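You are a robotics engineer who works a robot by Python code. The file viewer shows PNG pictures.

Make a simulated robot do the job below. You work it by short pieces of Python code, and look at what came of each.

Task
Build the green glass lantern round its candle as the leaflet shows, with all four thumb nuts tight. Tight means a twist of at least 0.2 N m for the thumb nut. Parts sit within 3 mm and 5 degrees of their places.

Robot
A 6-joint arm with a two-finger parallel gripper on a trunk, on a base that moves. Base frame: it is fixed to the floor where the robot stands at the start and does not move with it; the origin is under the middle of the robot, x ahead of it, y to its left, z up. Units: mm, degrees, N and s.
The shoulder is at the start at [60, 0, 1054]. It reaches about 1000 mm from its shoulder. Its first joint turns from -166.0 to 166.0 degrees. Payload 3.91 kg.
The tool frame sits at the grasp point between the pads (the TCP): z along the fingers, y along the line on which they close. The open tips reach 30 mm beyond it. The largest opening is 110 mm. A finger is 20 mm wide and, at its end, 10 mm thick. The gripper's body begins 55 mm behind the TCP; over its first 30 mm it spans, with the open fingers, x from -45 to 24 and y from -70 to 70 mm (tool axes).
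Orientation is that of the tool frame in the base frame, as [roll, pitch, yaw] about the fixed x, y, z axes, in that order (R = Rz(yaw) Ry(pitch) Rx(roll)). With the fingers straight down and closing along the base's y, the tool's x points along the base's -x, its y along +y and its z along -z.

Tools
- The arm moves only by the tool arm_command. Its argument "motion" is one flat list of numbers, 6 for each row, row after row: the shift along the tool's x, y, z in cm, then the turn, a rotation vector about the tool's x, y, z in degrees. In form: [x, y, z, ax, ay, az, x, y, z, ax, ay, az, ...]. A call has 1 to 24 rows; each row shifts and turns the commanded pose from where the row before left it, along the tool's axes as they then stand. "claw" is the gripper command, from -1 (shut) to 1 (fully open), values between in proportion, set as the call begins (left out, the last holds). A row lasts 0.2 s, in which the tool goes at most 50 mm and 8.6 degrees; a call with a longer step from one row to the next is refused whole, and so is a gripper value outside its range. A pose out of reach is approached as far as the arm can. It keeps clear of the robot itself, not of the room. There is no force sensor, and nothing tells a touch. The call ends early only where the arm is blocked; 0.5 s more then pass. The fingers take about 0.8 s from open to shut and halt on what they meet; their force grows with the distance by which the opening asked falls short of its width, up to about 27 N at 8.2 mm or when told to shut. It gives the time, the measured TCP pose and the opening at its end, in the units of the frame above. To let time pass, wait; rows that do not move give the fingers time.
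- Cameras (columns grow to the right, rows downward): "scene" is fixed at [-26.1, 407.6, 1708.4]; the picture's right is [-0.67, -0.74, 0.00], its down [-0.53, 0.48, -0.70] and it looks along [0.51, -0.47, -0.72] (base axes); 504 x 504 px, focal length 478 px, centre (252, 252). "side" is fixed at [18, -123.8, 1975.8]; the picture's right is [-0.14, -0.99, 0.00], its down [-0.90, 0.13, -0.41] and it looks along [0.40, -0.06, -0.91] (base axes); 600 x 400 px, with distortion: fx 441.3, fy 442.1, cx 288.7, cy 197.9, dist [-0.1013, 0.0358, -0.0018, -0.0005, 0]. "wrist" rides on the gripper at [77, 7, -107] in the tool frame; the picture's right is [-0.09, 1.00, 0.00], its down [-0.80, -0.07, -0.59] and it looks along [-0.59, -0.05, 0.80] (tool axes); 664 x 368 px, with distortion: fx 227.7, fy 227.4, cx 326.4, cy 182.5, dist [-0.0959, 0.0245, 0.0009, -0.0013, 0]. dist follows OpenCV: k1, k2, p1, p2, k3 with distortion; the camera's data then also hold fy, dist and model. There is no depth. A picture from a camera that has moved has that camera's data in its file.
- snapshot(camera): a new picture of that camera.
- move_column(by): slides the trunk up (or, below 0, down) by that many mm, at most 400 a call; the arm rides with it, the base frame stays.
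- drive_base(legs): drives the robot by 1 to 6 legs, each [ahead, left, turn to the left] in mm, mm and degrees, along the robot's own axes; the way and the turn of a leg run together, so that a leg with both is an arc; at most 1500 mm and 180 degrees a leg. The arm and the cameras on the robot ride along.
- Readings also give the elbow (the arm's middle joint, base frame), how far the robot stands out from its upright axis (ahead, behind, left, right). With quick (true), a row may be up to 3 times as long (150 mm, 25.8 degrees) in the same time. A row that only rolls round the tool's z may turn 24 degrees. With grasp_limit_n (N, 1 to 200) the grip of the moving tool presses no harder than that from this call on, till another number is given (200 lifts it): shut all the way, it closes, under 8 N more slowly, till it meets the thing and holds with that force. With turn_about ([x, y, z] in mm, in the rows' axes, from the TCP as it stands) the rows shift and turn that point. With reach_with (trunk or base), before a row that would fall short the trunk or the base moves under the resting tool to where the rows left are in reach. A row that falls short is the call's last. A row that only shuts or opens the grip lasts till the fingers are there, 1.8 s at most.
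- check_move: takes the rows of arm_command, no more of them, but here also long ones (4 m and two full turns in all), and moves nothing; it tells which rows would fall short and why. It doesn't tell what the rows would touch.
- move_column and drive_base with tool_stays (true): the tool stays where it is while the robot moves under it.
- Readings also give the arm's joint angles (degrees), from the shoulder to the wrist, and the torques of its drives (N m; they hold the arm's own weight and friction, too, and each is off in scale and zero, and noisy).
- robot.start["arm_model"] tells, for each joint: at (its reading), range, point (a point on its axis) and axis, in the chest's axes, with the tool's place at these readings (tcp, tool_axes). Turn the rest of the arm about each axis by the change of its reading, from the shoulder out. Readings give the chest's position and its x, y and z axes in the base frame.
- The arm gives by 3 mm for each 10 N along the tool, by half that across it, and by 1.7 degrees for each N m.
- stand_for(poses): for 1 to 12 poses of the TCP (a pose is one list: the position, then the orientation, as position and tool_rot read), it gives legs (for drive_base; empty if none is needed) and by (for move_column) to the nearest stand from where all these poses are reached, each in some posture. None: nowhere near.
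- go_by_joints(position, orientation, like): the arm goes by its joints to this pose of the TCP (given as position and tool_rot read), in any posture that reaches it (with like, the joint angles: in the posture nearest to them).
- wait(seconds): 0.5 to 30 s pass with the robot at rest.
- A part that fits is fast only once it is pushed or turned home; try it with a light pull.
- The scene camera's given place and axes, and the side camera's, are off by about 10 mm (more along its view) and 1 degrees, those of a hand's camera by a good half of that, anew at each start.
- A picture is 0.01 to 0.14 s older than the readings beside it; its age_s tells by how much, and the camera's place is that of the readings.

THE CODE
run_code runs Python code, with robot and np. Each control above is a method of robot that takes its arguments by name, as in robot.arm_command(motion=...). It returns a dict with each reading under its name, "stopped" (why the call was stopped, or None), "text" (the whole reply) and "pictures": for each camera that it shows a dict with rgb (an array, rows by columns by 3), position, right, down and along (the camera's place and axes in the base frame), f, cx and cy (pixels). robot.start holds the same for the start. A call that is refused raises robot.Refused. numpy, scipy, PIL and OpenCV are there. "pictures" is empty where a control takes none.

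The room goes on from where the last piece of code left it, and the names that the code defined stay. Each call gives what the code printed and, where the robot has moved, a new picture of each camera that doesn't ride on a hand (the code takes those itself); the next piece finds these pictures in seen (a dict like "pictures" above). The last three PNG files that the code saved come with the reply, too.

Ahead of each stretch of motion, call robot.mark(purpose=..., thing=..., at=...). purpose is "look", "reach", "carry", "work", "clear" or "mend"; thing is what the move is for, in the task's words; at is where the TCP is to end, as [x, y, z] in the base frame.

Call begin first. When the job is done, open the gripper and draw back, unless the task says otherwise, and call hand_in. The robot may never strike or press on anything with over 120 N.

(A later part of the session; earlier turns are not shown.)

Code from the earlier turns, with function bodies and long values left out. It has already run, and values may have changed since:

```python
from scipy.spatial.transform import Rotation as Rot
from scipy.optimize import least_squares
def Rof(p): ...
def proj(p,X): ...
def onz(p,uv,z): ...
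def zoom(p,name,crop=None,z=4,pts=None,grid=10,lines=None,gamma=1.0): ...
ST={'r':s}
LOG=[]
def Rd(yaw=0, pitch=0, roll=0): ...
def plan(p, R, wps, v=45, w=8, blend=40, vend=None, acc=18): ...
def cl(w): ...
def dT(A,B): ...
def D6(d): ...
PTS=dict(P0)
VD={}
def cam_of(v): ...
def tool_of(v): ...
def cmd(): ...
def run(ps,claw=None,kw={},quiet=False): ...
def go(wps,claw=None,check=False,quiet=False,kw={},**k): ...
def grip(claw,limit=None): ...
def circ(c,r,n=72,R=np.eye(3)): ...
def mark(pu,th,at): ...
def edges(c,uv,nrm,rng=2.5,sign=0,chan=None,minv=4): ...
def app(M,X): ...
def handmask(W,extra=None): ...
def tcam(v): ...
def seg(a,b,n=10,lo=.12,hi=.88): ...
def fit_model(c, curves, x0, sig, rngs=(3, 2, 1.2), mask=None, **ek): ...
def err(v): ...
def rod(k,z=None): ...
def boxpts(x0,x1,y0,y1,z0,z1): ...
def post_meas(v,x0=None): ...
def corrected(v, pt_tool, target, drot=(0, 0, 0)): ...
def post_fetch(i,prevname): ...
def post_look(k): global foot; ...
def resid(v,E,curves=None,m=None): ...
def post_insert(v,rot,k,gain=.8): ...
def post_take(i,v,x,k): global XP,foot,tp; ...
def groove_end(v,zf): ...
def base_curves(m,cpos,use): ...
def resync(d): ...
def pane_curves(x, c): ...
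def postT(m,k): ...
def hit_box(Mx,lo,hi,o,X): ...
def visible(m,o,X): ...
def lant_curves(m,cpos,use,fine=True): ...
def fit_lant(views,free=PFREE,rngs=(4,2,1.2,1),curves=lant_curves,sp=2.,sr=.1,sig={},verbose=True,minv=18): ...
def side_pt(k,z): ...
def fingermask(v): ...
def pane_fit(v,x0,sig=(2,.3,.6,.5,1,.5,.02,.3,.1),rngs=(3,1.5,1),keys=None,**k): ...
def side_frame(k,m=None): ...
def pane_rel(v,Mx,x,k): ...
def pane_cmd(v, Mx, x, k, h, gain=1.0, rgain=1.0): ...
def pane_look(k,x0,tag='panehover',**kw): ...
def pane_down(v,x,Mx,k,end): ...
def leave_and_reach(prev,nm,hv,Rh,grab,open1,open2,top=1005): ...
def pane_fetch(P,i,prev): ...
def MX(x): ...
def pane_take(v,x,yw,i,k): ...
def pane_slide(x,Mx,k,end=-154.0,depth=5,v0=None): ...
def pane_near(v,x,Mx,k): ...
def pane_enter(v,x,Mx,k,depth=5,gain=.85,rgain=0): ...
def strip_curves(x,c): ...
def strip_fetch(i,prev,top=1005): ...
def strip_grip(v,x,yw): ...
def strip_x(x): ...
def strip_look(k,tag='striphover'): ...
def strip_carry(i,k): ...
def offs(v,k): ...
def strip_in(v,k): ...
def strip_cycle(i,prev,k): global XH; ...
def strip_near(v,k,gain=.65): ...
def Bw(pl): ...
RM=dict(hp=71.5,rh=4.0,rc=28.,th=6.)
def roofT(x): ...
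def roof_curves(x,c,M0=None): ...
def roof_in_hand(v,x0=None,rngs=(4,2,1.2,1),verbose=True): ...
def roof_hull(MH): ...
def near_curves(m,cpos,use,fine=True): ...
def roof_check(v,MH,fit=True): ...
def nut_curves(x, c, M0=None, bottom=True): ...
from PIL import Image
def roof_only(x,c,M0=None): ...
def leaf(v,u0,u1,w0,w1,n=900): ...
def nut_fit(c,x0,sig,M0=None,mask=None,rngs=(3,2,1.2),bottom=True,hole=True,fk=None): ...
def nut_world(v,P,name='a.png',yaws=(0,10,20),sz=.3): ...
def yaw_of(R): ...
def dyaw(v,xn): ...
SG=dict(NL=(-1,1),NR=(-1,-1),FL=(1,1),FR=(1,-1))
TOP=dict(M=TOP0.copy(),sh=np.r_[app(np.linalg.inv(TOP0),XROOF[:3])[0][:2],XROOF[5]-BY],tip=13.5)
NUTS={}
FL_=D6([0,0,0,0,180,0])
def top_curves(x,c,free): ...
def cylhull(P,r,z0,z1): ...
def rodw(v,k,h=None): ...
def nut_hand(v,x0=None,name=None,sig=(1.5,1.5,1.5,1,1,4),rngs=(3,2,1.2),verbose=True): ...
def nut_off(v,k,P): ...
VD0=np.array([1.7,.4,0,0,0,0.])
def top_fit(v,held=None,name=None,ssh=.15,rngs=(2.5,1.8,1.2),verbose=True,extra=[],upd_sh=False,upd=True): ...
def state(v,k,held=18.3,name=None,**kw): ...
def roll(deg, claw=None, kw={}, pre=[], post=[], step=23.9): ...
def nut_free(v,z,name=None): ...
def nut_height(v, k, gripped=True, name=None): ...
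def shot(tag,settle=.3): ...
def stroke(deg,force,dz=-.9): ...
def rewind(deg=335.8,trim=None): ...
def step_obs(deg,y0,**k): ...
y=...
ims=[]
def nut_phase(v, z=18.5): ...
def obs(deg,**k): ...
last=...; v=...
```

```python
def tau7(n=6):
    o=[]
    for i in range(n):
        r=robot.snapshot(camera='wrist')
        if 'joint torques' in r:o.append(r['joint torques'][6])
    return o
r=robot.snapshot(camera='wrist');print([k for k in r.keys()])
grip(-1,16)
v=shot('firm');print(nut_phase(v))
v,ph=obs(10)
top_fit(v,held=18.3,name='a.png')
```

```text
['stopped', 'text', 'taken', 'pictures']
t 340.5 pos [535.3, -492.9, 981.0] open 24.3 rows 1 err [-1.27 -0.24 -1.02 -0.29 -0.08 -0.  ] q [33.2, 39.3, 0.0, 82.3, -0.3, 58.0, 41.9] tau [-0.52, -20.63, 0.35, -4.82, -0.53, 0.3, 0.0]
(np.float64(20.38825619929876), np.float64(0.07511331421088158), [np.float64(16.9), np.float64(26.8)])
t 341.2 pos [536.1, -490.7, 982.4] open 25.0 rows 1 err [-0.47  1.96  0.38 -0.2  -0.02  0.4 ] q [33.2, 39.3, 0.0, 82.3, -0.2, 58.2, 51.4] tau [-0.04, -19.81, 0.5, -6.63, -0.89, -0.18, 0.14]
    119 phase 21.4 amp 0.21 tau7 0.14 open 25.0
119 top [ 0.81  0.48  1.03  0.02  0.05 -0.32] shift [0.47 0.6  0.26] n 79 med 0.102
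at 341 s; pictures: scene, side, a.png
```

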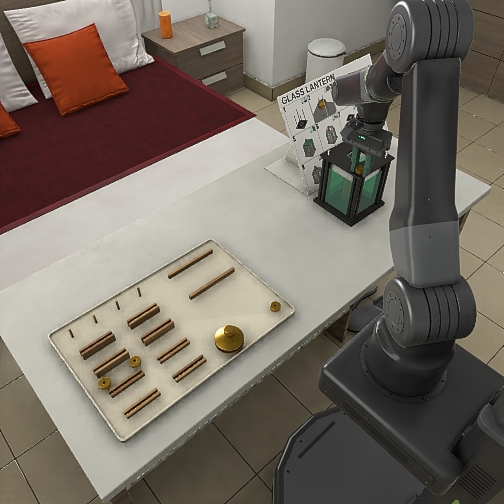

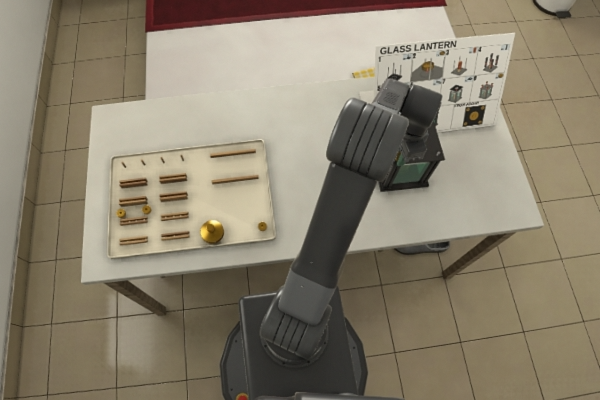

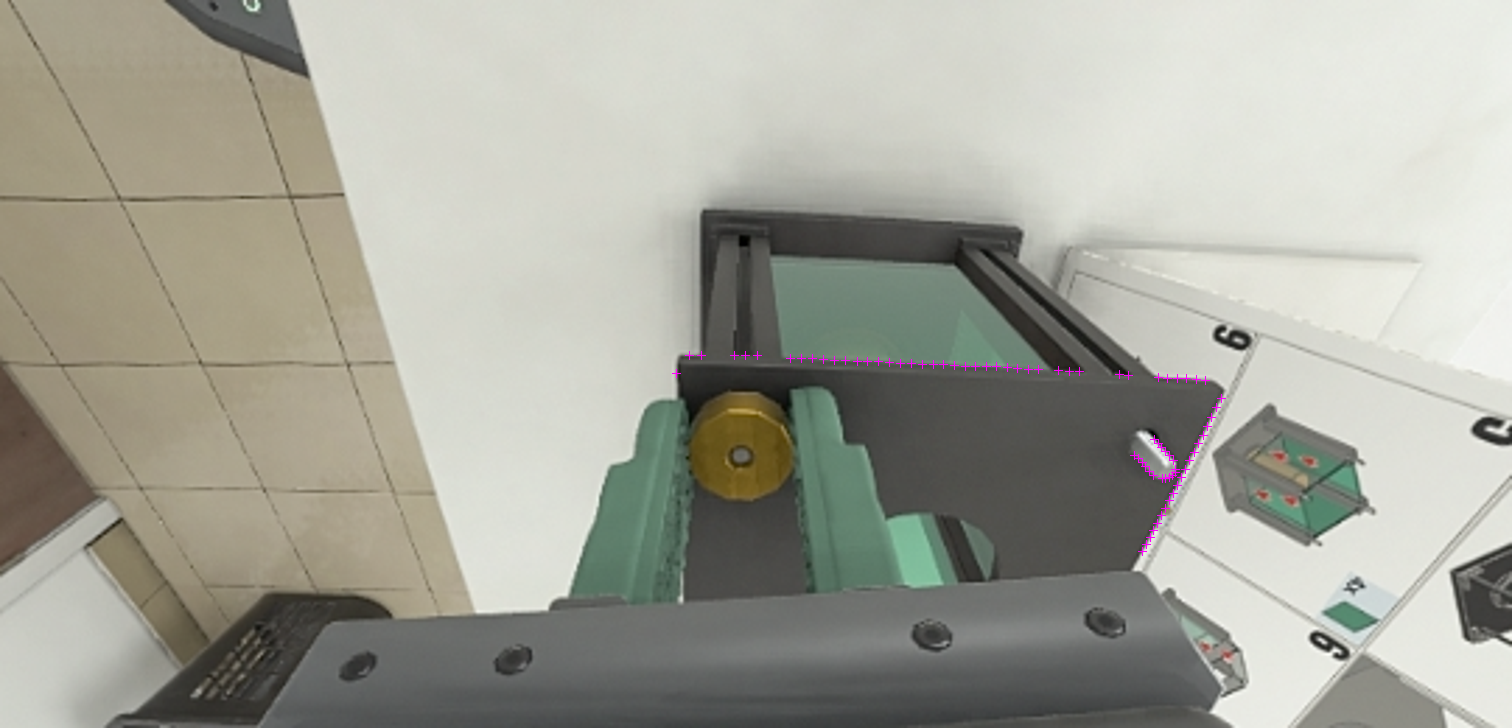

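```python
roll(8,claw=-1,kw={'grasp_limit_n':26},pre=[cmd()])
v=shot('tight');print(nut_phase(v),ST['r']['joint torques'])
top_fit(v,held=18.3)
nut_height(v,'NL')
```

```text
t 342.0 pos [536.3, -491.2, 982.4] open 24.9 rows 2 err [-0.27  1.46  0.38 -0.1   0.    0.7 ] q [33.3, 39.4, 0.0, 82.1, -0.1, 58.5, 59.1] tau [-0.45, -20.23, 0.4, -6.47, -0.59, -0.11, 0.18]
(np.float64(27.121757738930604), np.float64(0.14557111528648417), [np.float64(24.6), np.float64(29.4)]) [-0.45, -20.23, 0.4, -6.47, -0.59, -0.11, 0.18]
120 top [-0.11  0.13  0.62  0.02  0.05 -0.71] shift [0.49 0.59 0.24] n 89 med 0.104
120 nut top above roof 15.53 rod in tool [-1.76  0.2  18.82] miss 0.17 nut yaw 25.0 TCP above roof 34.35 top [-0.11  0.13  0.62  0.02  0.05 -0.71] tau [-0.45, -20.23, 0.4, -6.47, -0.59, -0.11, 0.18]
at 342 s; pictures: scene, side
```

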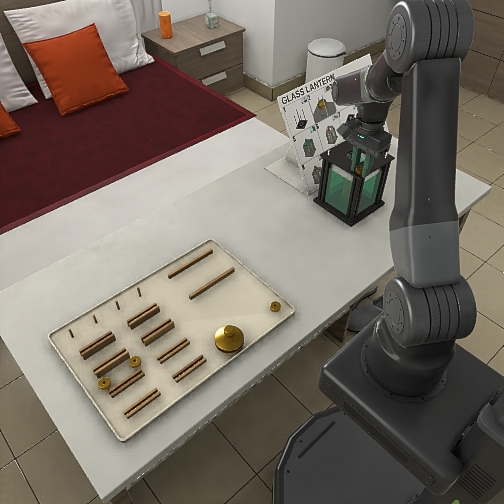

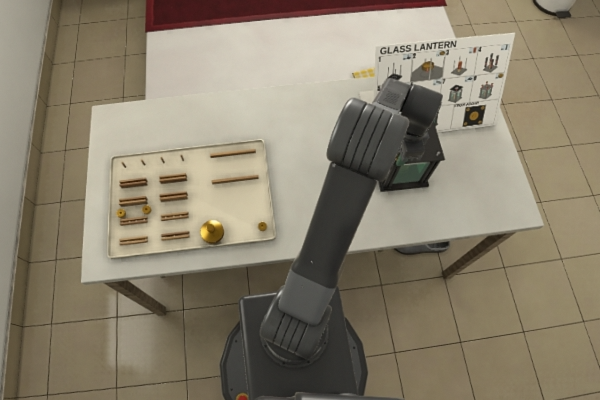

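```python
roll(15,claw=-1,kw={'grasp_limit_n':200},pre=[cmd()])
v=shot('tight2');print(nut_phase(v),ST['r']['joint torques'])
top_fit(v,held=18.3)
ims=[]
for u in (117,118,119,120,v):
    zoom(cam_of(u),'z.png',(295,130,355,190),5,grid=0,gamma=0.6);ims.append(np.array(Image.open('z.png').convert('RGB')))
Image.fromarray(np.hstack(ims)).save('z.png')
```

```text
t 342.7 pos [536.3, -492.7, 982.0] open 24.2 rows 2 err [-0.27 -0.04 -0.02 -0.25 -0.13  0.1 ] q [33.3, 39.3, 0.0, 82.3, -0.2, 58.0, 74.8] tau [-0.54, -20.65, 0.48, -5.39, -0.64, 0.12, -0.05]
(np.float64(9.687537919979626), np.float64(0.1127193553502669), [np.float64(7.4), np.float64(15.5)]) [-0.54, -20.65, 0.48, -5.39, -0.64, 0.12, -0.05]
121 top [ 0.68 -0.29  0.51 -0.01  0.02 -0.81] shift [0.51 0.64 0.26] n 117 med 0.104
at 343 s; pictures: scene, side, z.png
```

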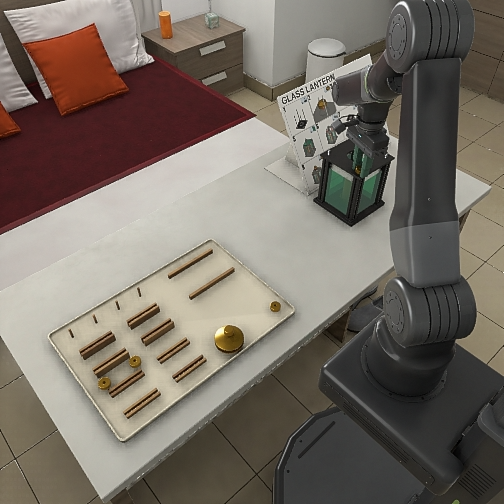

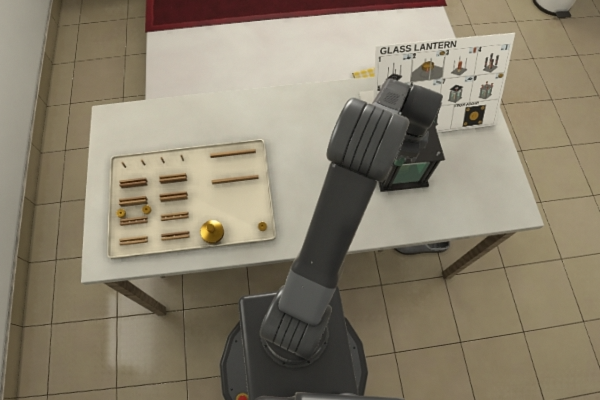

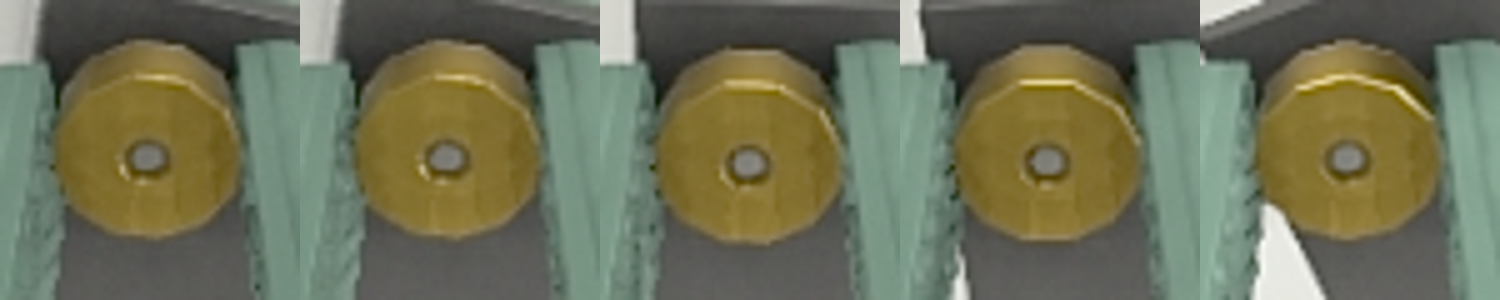

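```python
roll(9)
v=shot('tight3');print(nut_phase(v),ST['r']['joint torques'])
top_fit(v,held=18.3)
ims=[]
for u in (121,v):
    zoom(cam_of(u),'z.png',(295,130,355,190),8,grid=0,gamma=0.6);ims.append(np.array(Image.open('z.png').convert('RGB')))
Image.fromarray(np.hstack(ims)).save('z.png')
```

```text
t 343.3 pos [536.2, -493.1, 982.1] open 23.7 rows 1 err [-0.37 -0.44  0.08 -0.27  0.14 -0.  ] q [33.3, 39.4, 0.0, 82.1, -0.2, 58.4, 83.8] tau [-0.75, -20.13, 0.6, -6.66, -0.67, -0.16, -0.13]
(np.float64(21.24049482079096), np.float64(0.19286445045147302), [np.float64(19.6), np.float64(23.2)]) [-0.75, -20.13, 0.6, -6.66, -0.67, -0.16, -0.13]
122 top [-0.17 -0.3   0.11 -0.11 -0.01 -0.88] shift [0.48 0.56 0.2 ] n 136 med 0.097
at 343 s; pictures: scene, side, z.png
```

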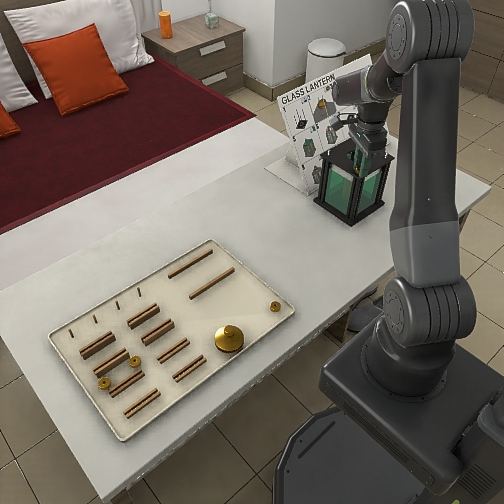

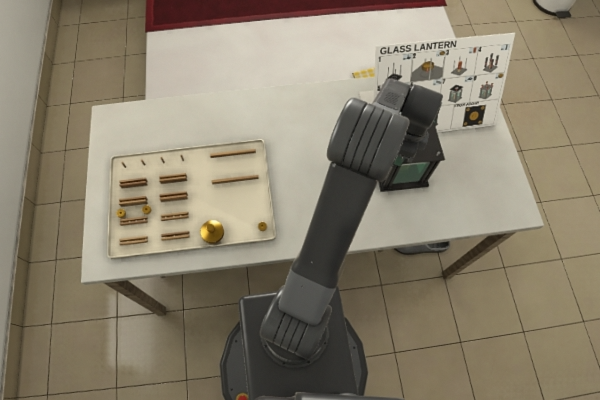

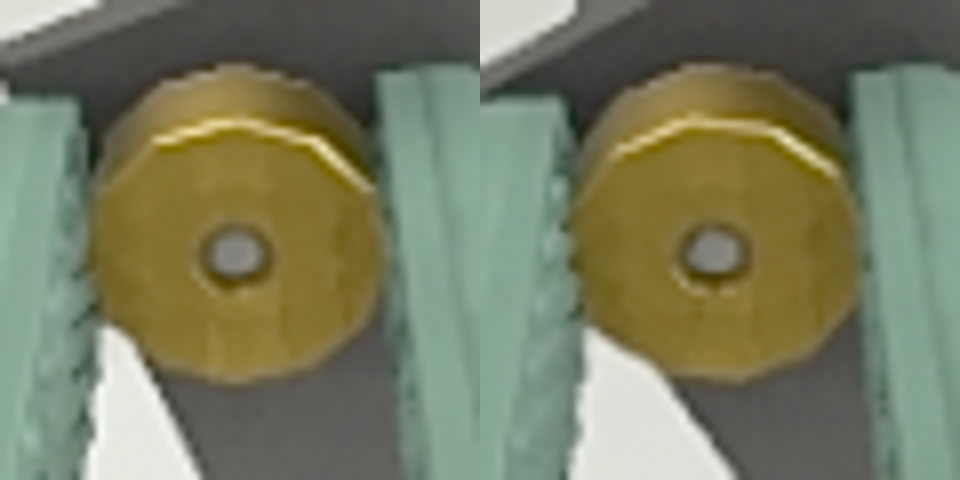

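```python
roll(8)
v=shot('tight4');print(nut_phase(v),ST['r']['joint torques'])
top_fit(v,held=18.3)
ims=[]
for u in (122,v):
    zoom(cam_of(u),'z.png',(295,130,355,190),8,grid=0,gamma=0.6);ims.append(np.array(Image.open('z.png').convert('RGB')))
Image.fromarray(np.hstack(ims)).save('z.png')
```

```text
t 343.8 pos [536.3, -492.7, 982.1] open 23.7 rows 1 err [-0.27 -0.04  0.08 -0.16  0.11  0.6 ] q [33.3, 39.4, 0.0, 82.1, -0.2, 58.4, 91.1] tau [0.03, -20.14, 0.53, -5.31, -0.63, 0.18, 0.26]
(np.float64(23.610377506130053), np.float64(0.13850014212278305), [np.float64(23.9), np.float64(23.2)]) [0.03, -20.14, 0.53, -5.31, -0.63, 0.18, 0.26]
123 top [ 0.23 -0.47  0.42 -0.15 -0.01 -0.8 ] shift [0.49 0.57 0.17] n 139 med 0.098
at 344 s; pictures: scene, side, z.png
```

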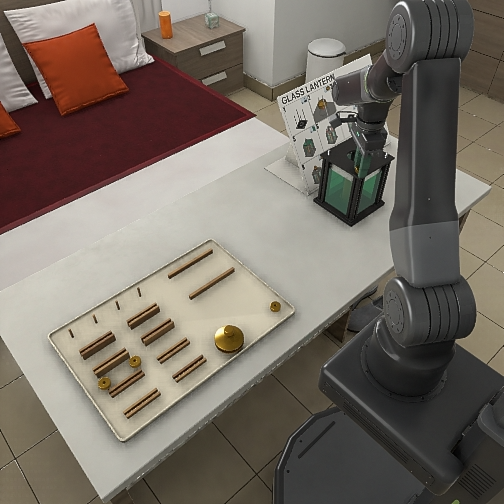

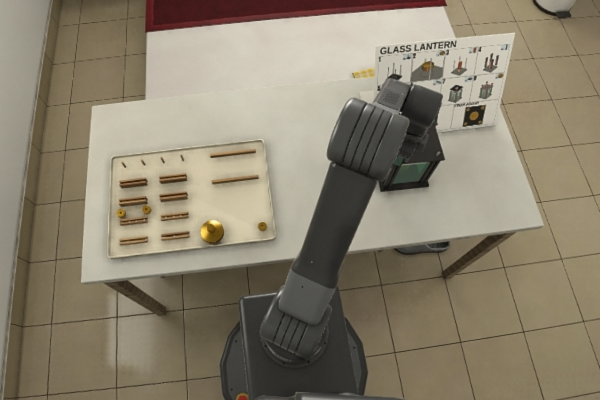

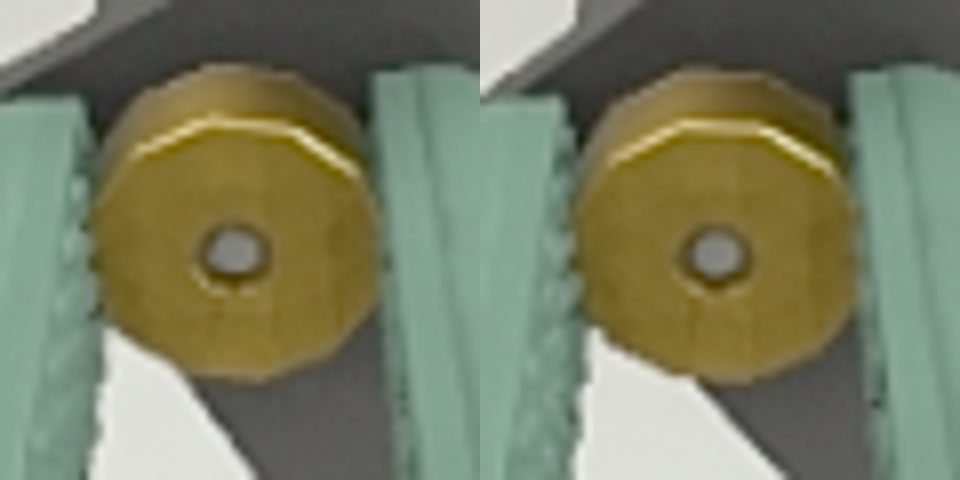

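```python
ZB=787.68-946.9
def top_curves(x,c,free):
    M=roofT(x);Mr=M@D6([x[6],x[7],0,0,0,x[8]]);cl_=app(np.linalg.inv(M),c['position'])[0];o={};hp=RM['hp']
    for q in range(4):
        Rq=D6([0,0,0,0,0,90*q]);z=0 if free['side'][q] else -5
        o[f'e{q}']=app(Mr@Rq,seg([hp,-hp,z],[hp,hp,z],60,.02,.98))
        if free.get('base') and not free['side'][q]:
            o[f'eb{q}']=app(M@Rq,seg([75,-75,ZB-7.25],[75,75,ZB-7.25],24,.04,.96)) if free['cq'][q]>78 else app(M@Rq,seg([75,-75,ZB],[75,75,ZB],24,.04,.96))
            if free['cq'][q]>95:o[f'u{q}']=app(Mr@Rq,seg([hp-.2,-hp,-.2],[hp-.2,hp,-.2],40,.02,.98))
    for k in free['rods']:
        P=np.array(SG[k],float)*55;d=cl_[:2]-P;L=np.linalg.norm(d);d/=L;n=np.array([-d[1],d[0]])
        if free['L'][k]>35:
            for s in (1,-1):o[f'r{k}{s}']=app(M,seg([*(P+s*n*3),2],[*(P+s*n*3),12],6,0,1))
        a=np.radians(np.linspace(-50,50,6));Q=P-2.6*(np.outer(np.cos(a),d)+np.outer(np.sin(a),n))
        o[f't{k}']=app(M,np.c_[Q,np.full(6,TOP['tip']-.2)])
    return o
def top_fit(v,held=None,name=None,ssh=.1,rngs=(2.5,1.8,1.2),verbose=True,extra=[],upd_sh=False,base=True,useu=False):
    VD[v]=VD0.copy();c=cam_of(v);M0=TOP['M'];Ti=np.linalg.inv(tool_of(v))
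    ex=[app(Ti@M0,cylhull(np.array(SG[k])*55.,15.5,3,h+1)) for k,h in NUTS.items()]+[app(Ti@M0,e) for e in extra]
    if held is not None: ex.append(cylhull([-1,0],14,held-1,held+11.5))
    ex=[e for e in ex if (((e-tcam(v)['position'])@tcam(v)['along'])>25).all()]
    mk=handmask(LOG[v],ex)
    cl_=app(np.linalg.inv(M0),c['position'])[0];cq=[app(D6([0,0,0,0,0,-90*q]),cl_)[0][0] for q in range(4)]
    free=dict(side=[a<72 for a in cq],cq=cq,rods=[k for k in SG if k not in NUTS],base=base,L={k:np.linalg.norm(cl_[:2]-np.array(SG[k])*55) for k in SG})
    x0=np.r_[M0[:3,3],Rot.from_matrix(M0[:3,:3]).as_euler('xyz',degrees=True),TOP['sh']]
    keep={}
    for k,X in top_curves(x0,c,free).items():
        Xc=(X-c['position'])@Rof(c);keep[k]=(Xc[:,2]>20)&(np.linalg.norm(Xc[:,:2],axis=1)<1.8*Xc[:,2])
        if k[:2]=='eb':keep[k]&=~hit_box(M0,[-74,-74,-6],[74,74,1],c['position'],X)&~hit_box(M0,[-68,-68,-150],[68,68,-5],c['position'],X)
        if k[0]=='u' and not useu:keep[k][:]=False
    def cf(x,c_,only=None):
        o=top_curves(x,c_,free)
        return {k:X[keep[k]] for k,X in o.items() if keep[k].sum()>2 and (only is None or k[0]==only)}
    best=None
    for dx,dy in [(0,0),(2.5,0),(-2.5,0),(0,2.5),(0,-2.5)]:
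        xs=x0.copy();xs[:2]+=[dx,dy]
        try:x1,med,pts=fit_model(c,lambda x,c_:cf(x,c_,'e'),xs,[6,6,.7,.05,.05,1,.01,.01,.01],rngs=(5,2.5,1.2),mask=mk,minv=25)
        except Exception as e: continue
        if best is None or len(pts)/(med+.2)>best[0]:best=(len(pts)/(med+.2),x1)
    x1=best[1].copy();x1[3:5]=x0[3:5];x1[6:]=x0[6:]
    x,med,pts=fit_model(c,cf,x1,[3,3,1,.15,.15,1,ssh,ssh,ssh],rngs=rngs,mask=mk,minv=15)
    if upd_sh:TOP['sh']=x[6:9].copy()
    M=roofT(x);LOG[v]['top']=M
    if verbose:print(v,'top',dT(M,TOP['M']),'shift',x[6:],'n',len(pts),'med',round(med,3))
    if name: zoom(c,name,(60,0,600,260),2.8,grid=0,gamma=0.8,pts=pts)
    return M
NUTS['NL']=18;TOP['sh']=np.array([.55,.6,.17])
for v in [96,97,98,100,107,108,109,110,111,112,114,115,116,117,119,120,121,122,123]:
    print(round(yaw_of(LOG[v]['cmd'])),end=' ');LOG[v]['tau']='';nut_height(v,'NL')
top_fit(97,held=18,name='a.png')
```

```text
134 96 nut top above roof 19.51 rod in tool [-0.51  0.05 18.52] miss 0.22 nut yaw 10.4 TCP above roof 38.03 top [-0.07 -0.11 -0.99 -0.15 -0.04 -0.05] tau 
-31 97 nut top above roof 18.36 rod in tool [-1.26 -0.95 18.97] miss 1.16 nut yaw 8.2 TCP above roof 37.33 top [-0.92 -0.87 -0.63  0.22  0.01 -0.69] tau 
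164 98 nut top above roof 18.44 rod in tool [-0.76  0.25 18.11] miss 0.25 nut yaw 13.3 TCP above roof 36.55 top [-0.81 -0.8   0.7   0.03 -0.02 -1.01] tau 
-16 100 nut top above roof 18.39 rod in tool [-2.3  -0.93 19.25] miss 0.81 nut yaw 7.7 TCP above roof 37.63 top [ 1.02  0.03 -0.76  0.15  0.05  0.31] tau 
16 107 nut top above roof 16.48 rod in tool [-2.15 -0.22 18.5 ] miss 0.23 nut yaw 8.7 TCP above roof 34.98 top [ 0.57  0.57 -0.04  0.   -0.06 -0.09] tau 
-24 108 nut top above roof 16.16 rod in tool [-2.32 -0.53 18.86] miss 0.70 nut yaw 8.7 TCP above roof 35.02 top [ 0.42 -0.15 -0.32  0.19  0.07 -0.29] tau 
-68 109 nut top above roof 15.96 rod in tool [-2.24  0.58 18.72] miss 0.48 nut yaw 7.9 TCP above roof 34.68 top [ 0.64  0.06  0.05 -0.    0.2  -0.39] tau 
-112 110 nut top above roof 16.25 rod in tool [-1.85  0.16 18.41] miss 0.00 nut yaw 11.3 TCP above roof 34.66 top [ 0.39  0.1  -0.32  0.14  0.04 -0.4 ] tau 
-156 111 nut top above roof 15.53 rod in tool [-1.97  0.04 18.78] miss 0.10 nut yaw 10.1 TCP above roof 34.31 top [ 0.35 -0.17  0.08  0.07  0.04 -0.07] tau 
160 112 nut top above roof 15.95 rod in tool [-1.75  0.16 18.37] miss 0.14 nut yaw 5.6 TCP above roof 34.32 top [-0.51 -0.4   0.2   0.01  0.02 -0.41] tau 
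66 114 nut top above roof 16.00 rod in tool [-2.09 -0.16 18.76] miss 0.15 nut yaw 1.9 TCP above roof 34.76 top [-0.26  0.33 -0.34  0.11  0.06 -0.03] tau 
19 115 nut top above roof 16.10 rod in tool [-1.75 -0.16 18.7 ] miss 0.11 nut yaw 3.9 TCP above roof 34.80 top [-0.4   0.12 -0.13 -0.05  0.03 -0.38] tau 
-28 116 nut top above roof 16.07 rod in tool [-1.37  0.08 18.63] miss 0.17 nut yaw 5.8 TCP above roof 34.70 top [-1.05  0.13 -0.34 -0.    0.11 -0.47] tau 
-75 117 nut top above roof 15.39 rod in tool [-0.51 -0.64 18.  ] miss 0.83 nut yaw 17.6 TCP above roof 33.39 top [-0.68  1.42  1.65 -0.12  0.05 -0.  ] tau 
-85 119 nut top above roof 15.40 rod in tool [-2.29  0.35 19.09] miss 0.17 nut yaw 20.7 TCP above roof 34.49 top [ 0.78  0.5   1.03  0.06  0.04 -0.24] tau 
-93 120 nut top above roof 15.51 rod in tool [-1.79  0.14 18.89] miss 0.12 nut yaw 25.0 TCP above roof 34.39 top [-0.13  0.12  0.6   0.01  0.05 -0.68] tau 
-108 121 nut top above roof 15.41 rod in tool [-1.32  0.27 19.05] miss 0.05 nut yaw 9.3 TCP above roof 34.46 top [ 0.65 -0.26  0.53  0.03 -0.04 -0.74] tau 
-117 122 nut top above roof 15.54 rod in tool [-1.17  0.11 19.15] miss 0.03 nut yaw -11.3 TCP above roof 34.69 top [-0.21 -0.26  0.12 -0.03 -0.03 -0.84] tau 
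-125 123 nut top above roof 15.49 rod in tool [-1.4   0.15 19.1 ] miss 0.17 nut yaw 18.6 TCP above roof 34.60 top [ 0.17 -0.41  0.49 -0.08 -0.07 -0.76] tau 
97 top [-0.92 -0.87 -0.63  0.22  0.01 -0.69] shift [0.54 0.57 0.18] n 95 med 0.096
at 344 s; pictures: a.png
```

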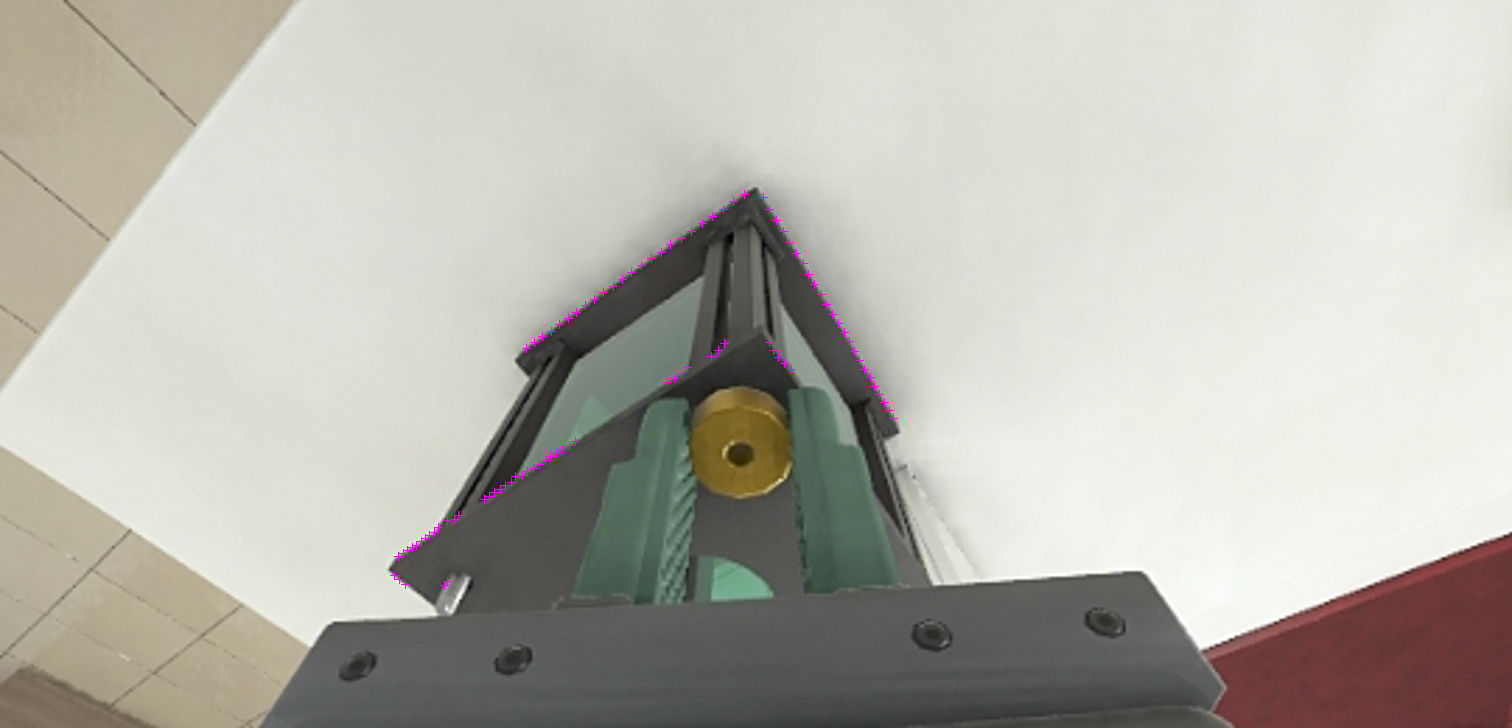

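```python
NUTS['NL']=15.5
p,R=cmd()
mark('clear','first thumb nut',[round(p[0],1),round(p[1],1),1015])
grip(cl(36))
y0=yaw_of(R);print(y0)
tgt=np.array([453.,-107.,834.])
mark('reach','second thumb nut',[453,-107,817.5])
wps=[(p+[0,0,32],R,14),([p[0]-22,p[1]+100,1022],Rd(y0+32),60),([tgt[0]+5,tgt[1]-25,915],Rd(-18),60),(tgt,Rd(0))]
ps=plan(p,R,wps,w=8.5,vend=(10,12));print(len(ps));print(np.array([np.r_[a,yaw_of(b)] for a,b in ps]).round(0))
run(ps)
v=shot('nut A pre',.8)
VD[v]=VD0.copy()
xn=nut_world(v,[452.5,-106.7,797.4])
zoom(cam_of(v),'b.png',(100,0,560,230),3,grid=0,gamma=1.3)
```

```text
t 344.6 pos [535.9, -492.9, 982.2] open 36.3 rows 1 err [-0.67 -0.24  0.18 -0.08  0.06 -0.  ] q [33.3, 39.4, 0.0, 82.1, -0.2, 58.6, 91.6] tau [-0.63, -20.54, 0.5, -5.8, -0.76, -0.11, -0.06]
-125.09999999999988
19
[[ 537. -493.  995. -125.]
 [ 535. -486. 1014. -123.]
 [ 530. -461. 1017. -115.]
 [ 524. -436. 1019. -107.]
 [ 518. -410. 1019.  -99.]
 [ 513. -384. 1016.  -91.]
 [ 507. -356. 1007.  -83.]
 [ 501. -328.  995.  -74.]
 [ 494. -300.  984.  -66.]
 [ 488. -272.  972.  -58.]
 [ 482. -243.  961.  -50.]
 [ 476. -215.  949.  -42.]
 [ 470. -187.  938.  -34.]
 [ 464. -160.  925.  -26.]
 [ 459. -137.  905.  -18.]
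 [ 456. -121.  877.  -10.]
 [ 454. -113.  853.   -4.]
 [ 453. -109.  842.   -2.]
 [ 453. -107.  834.    0.]]
t 349.5 pos [454.5, -105.9, 833.4] open 36.3 rows 19 err [ 1.5  1.1 -0.6  0.2 -0.2  0. ] q [-20.4, 43.8, 0.0, 121.0, -0.1, 14.9, 20.3] tau [-0.56, -15.62, 0.44, -0.48, -0.11, 0.02, -0.12]
124 nut [ 453.65 -108.61  797.48   -0.     -0.     12.66] 0.11 in tool [-1.45 -2.96 35.79] true-cmd [-0.93  1.29 -0.73  0.1  -0.2  -0.03]
at 350 s; pictures: scene, side, a.png, b.png
```

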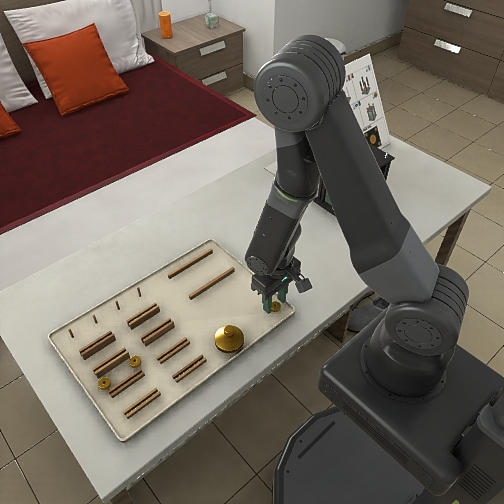

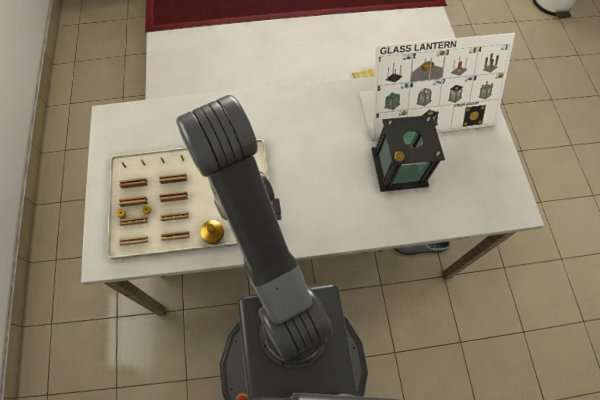

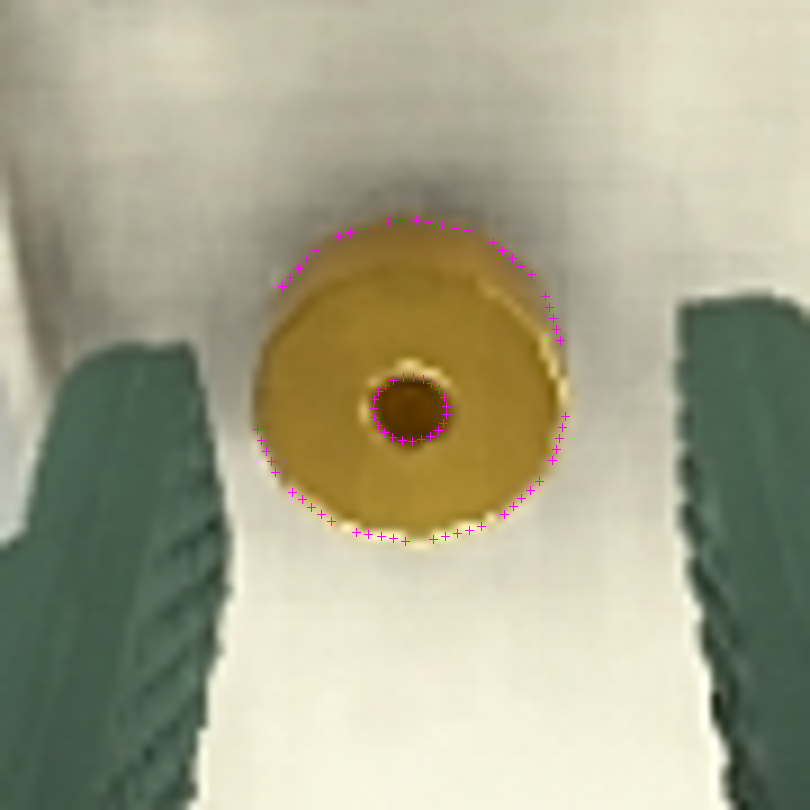

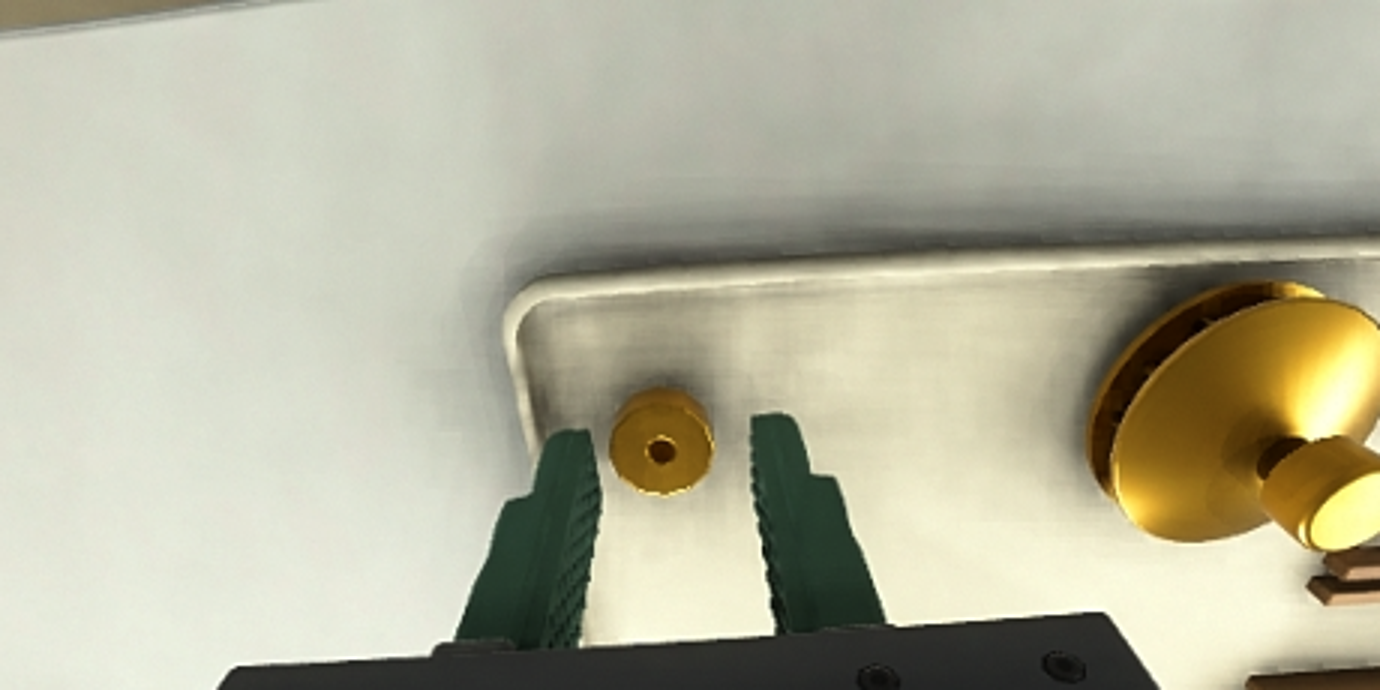

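```python
c=cam_of(124);print('rim inner',onz(c,np.array([[275.5,120.],[279,140]]),786))
AX=np.array([-1.42,.1])
def pick_trim(v,xn,z=19.0,gain=.9,phase=7.5):
    dy=(xn[5]-phase-yaw_of(tool_of(v))+7.5)%15-7.5
    p1,R1=corrected(v,[AX[0],AX[1],z],xn[:3],(0,0,dy));p,R=cmd()
    p1[:2]=p[:2]+gain*(p1[:2]-p[:2]);return p1,R1
p1,R1=pick_trim(124,xn);print(p1,yaw_of(R1))
p,R=cmd()
go([([p1[0],p1[1],p[2]-5],R1,3),(p1,R1)],v=8)
v=shot('nut A at grasp',0.5);VD[v]=VD0.copy()
xn=nut_world(v,xn[:3],yaws=(xn[5],))
```

```text
rim inner [[ 431.72 -139.24  786.  ]
 [ 447.94 -140.01  786.  ]]
[ 453.1  -109.85  817.2 ] 5.190187699053123
t 350.6 pos [453.7, -109.8, 816.3] open 36.4 rows 3 err [ 0.6   0.05 -0.9   0.01 -0.1   0.11] q [-19.7, 47.1, 0.0, 120.9, 0.0, 11.9, 14.4] tau [-0.19, -15.6, 0.56, -0.05, -0.14, -0.11, -0.06]
125 nut [ 453.96 -108.79  797.66    0.      0.     14.08] 0.113 in tool [-2.16  0.97 18.75] true-cmd [-1.23 -0.1  -0.8  -0.03 -0.11  0.09]
at 351 s; pictures: scene, side, a.png
```

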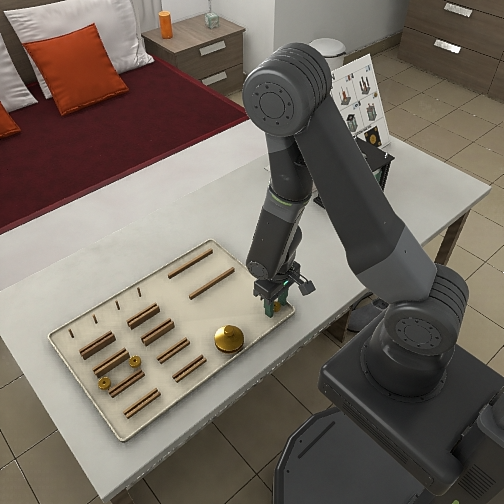

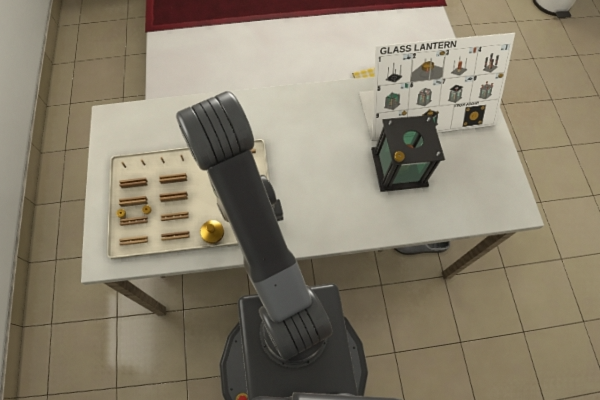

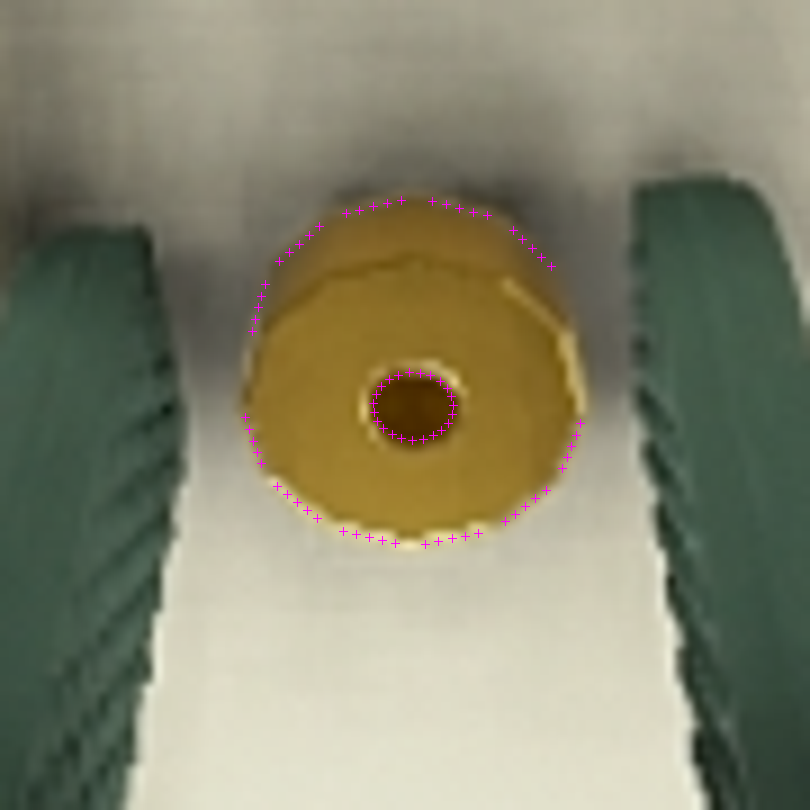

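```python
def rodT(k,h=0.): return app(TOP['M'],[SG[k][0]*55,SG[k][1]*55,h])[0]
def carry_nut(k,yaw,zin,thing,hover=7.,mid=None):
    grip(-1,12)
    p,R=cmd();y0=yaw_of(R);Rt=Rd(yaw)
    pt=rodT(k,13.5+hover+15.4+zin)+np.array([.3,-.3,.2])
    mark('carry',thing,rodT(k,19.4+zin).round(1).tolist())
    u=(p-pt)[:2];u/=np.linalg.norm(u)
    a=np.r_[p[:2]-u*110,985];b=np.r_[pt[:2]+u*60,1032]
    f=lambda t:Rd(y0+(yaw-y0)*t)
    wps=[(p+[0,0,55],f(.08),30),(a,f(.42),90),(b,f(.9),60),([pt[0],pt[1],1024],f(.99),15),(pt,Rt)]
    ps=plan(p,R,wps,w=8.5,vend=(8,10))
    for q,Q in ps:
        if q[1]<-420: assert q[2]>pt[2]-.1
    run(ps)
    return shot(thing+' hover',.8)
def hover_check(v,k,zin,name='a.png',useu=False):
    top_fit(v,held=zin,name=name,useu=useu)
    P,x,med=nut_free(v,zin)
    nb=app(tool_of(v),P+[0,0,15.4])[0];d=nb-rodw(v,k)
    print('nut in tool',P,'bottom - tip',d,'true-cmd',err(v))
    c=cam_of(v);r_=rodw(v,k);pp=np.vstack([circ(r_,2.3,12),circ(rodw(v,k,0),3,12),circ(rodw(v,k,6),3,12)]);uv=proj(c,r_[None])[0].astype(int)
    zoom(c,'b.png',(uv[0]-35,uv[1]-45,uv[0]+35,uv[1]+25),12,grid=0,gamma=.6,pts=proj(c,pp))
    return d,P
v=carry_nut('FR',132,18.75,'second thumb nut')
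d,P=hover_check(v,'FR',18.75)
```

```text
t 352.0 pos [451.5, -110.5, 815.8] open 25.3 rows 1 err [-1.6  -0.65 -1.4  -0.19 -0.12  0.01] q [-20.0, 47.1, 0.0, 121.1, -1.0, 11.7, 15.6] tau [-0.96, -15.91, 0.36, 0.53, -0.19, 0.14, 0.04]
t 357.0 pos [643.7, -605.5, 1003.2] open 25.4 rows 20 err [ 0.51  0.55  1.65  0.06 -0.22 -0.2 ] q [36.4, 56.2, 0.0, 46.2, 0.1, 77.4, -168.3] tau [-0.9, -27.17, 0.6, -7.94, -0.97, 0.0, -0.03]
126 top [ 0.35  1.01 -0.01  0.02 -0.04 -0.09] shift [0.54 0.6  0.16] n 88 med 0.07
nut in tool [-2.11 -0.03 18.75] bottom - tip [ 0.48 -0.58  7.86] true-cmd [ 1.68 -0.98  0.67  0.05 -0.23 -0.21]
at 357 s; pictures: scene, side, a.png, b.png
```

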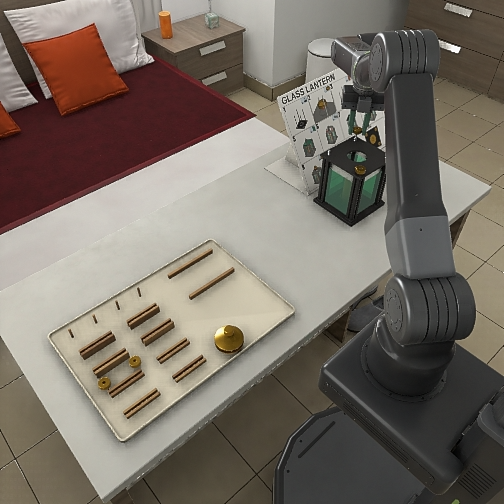

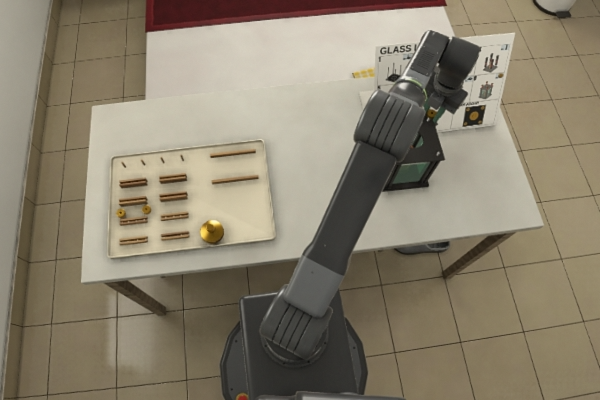

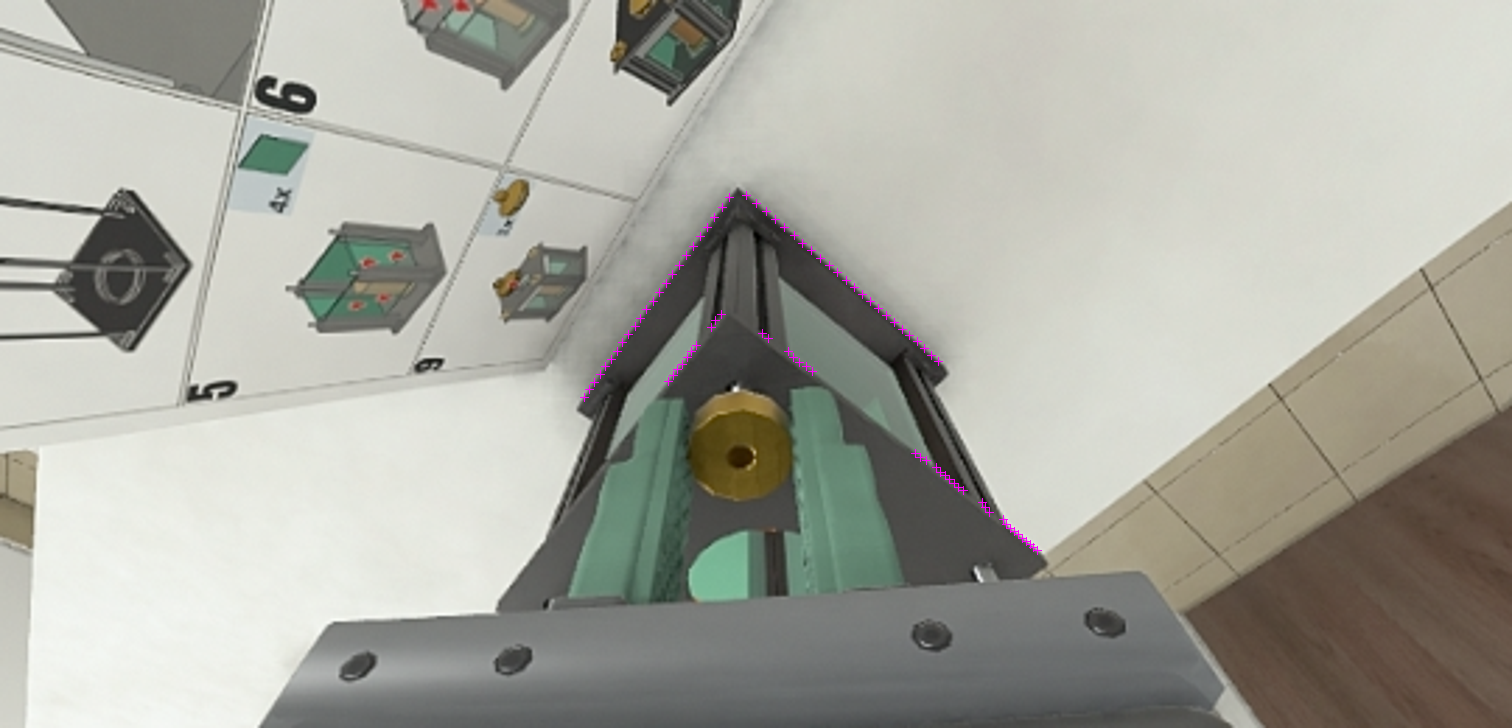

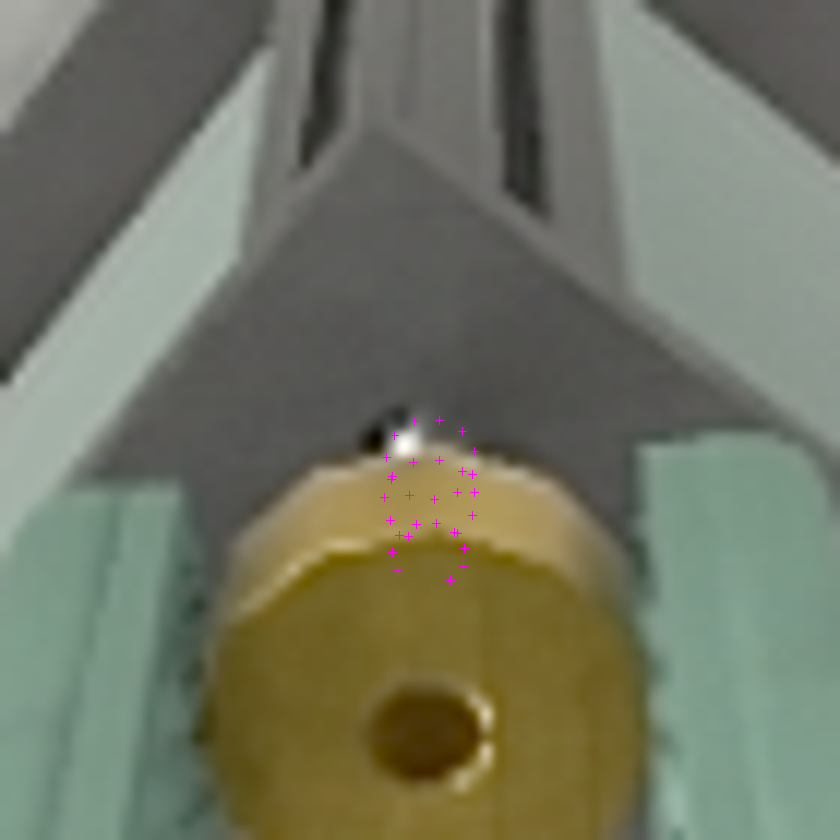

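```python
d2,P=hover_check(126,'FR',18.75,useu=True)
print(nut_hand(126,x0=list(LOG[126]['nut']),sig=(1,1,.5,3,3,4)))
d=(d+d2)/2
if np.linalg.norm(d2-d)<.6:
    p,R=cmd();q=p+np.r_[-.8*d[:2],-(d[2]+3)]
    run([(np.r_[q[:2],p[2]-3.5],R),(np.r_[q[:2],p[2]-6.5],R),(np.r_[q[:2],p[2]-8.7],R),(q,R)])
    v=shot('nut2 on tip',.5)
    d,P=hover_check(v,'FR',18.75,useu=True)
```

```text
126 top [ 0.32  0.98 -0.02  0.03 -0.05 -0.08] shift [0.54 0.6  0.16] n 103 med 0.071
nut in tool [-2.11 -0.03 18.75] bottom - tip [ 0.51 -0.56  7.86] true-cmd [ 1.68 -0.98  0.67  0.05 -0.23 -0.21]
126 nut in tool [-1.75 -0.01 18.11] tilt/yaw [-0.19  0.62  6.34] med 0.102
(array([-1.75, -0.01, 18.11]), array([  1.75,  -0.01, -18.11,  -0.19,   0.62,   6.34]))
t 357.9 pos [643.2, -605.0, 989.9] open 25.4 rows 4 err [ 0.4   0.6  -0.79  0.06 -0.22 -0.2 ] q [36.4, 56.7, 0.0, 47.0, 0.1, 76.0, -168.3] tau [-0.91, -27.65, 0.57, -7.47, -0.92, -0.15, -0.09]
127 top [-0.48 -0.01 -0.88  0.09 -0.01 -0.04] shift [0.55 0.59 0.18] n 94 med 0.081
nut in tool [-2.03 -0.14 18.75] bottom - tip [ 0.44  0.52 -2.92] true-cmd [ 1.13 -1.37 -0.22  0.1  -0.21 -0.17]
at 358 s; pictures: scene, side, a.png, b.png
```

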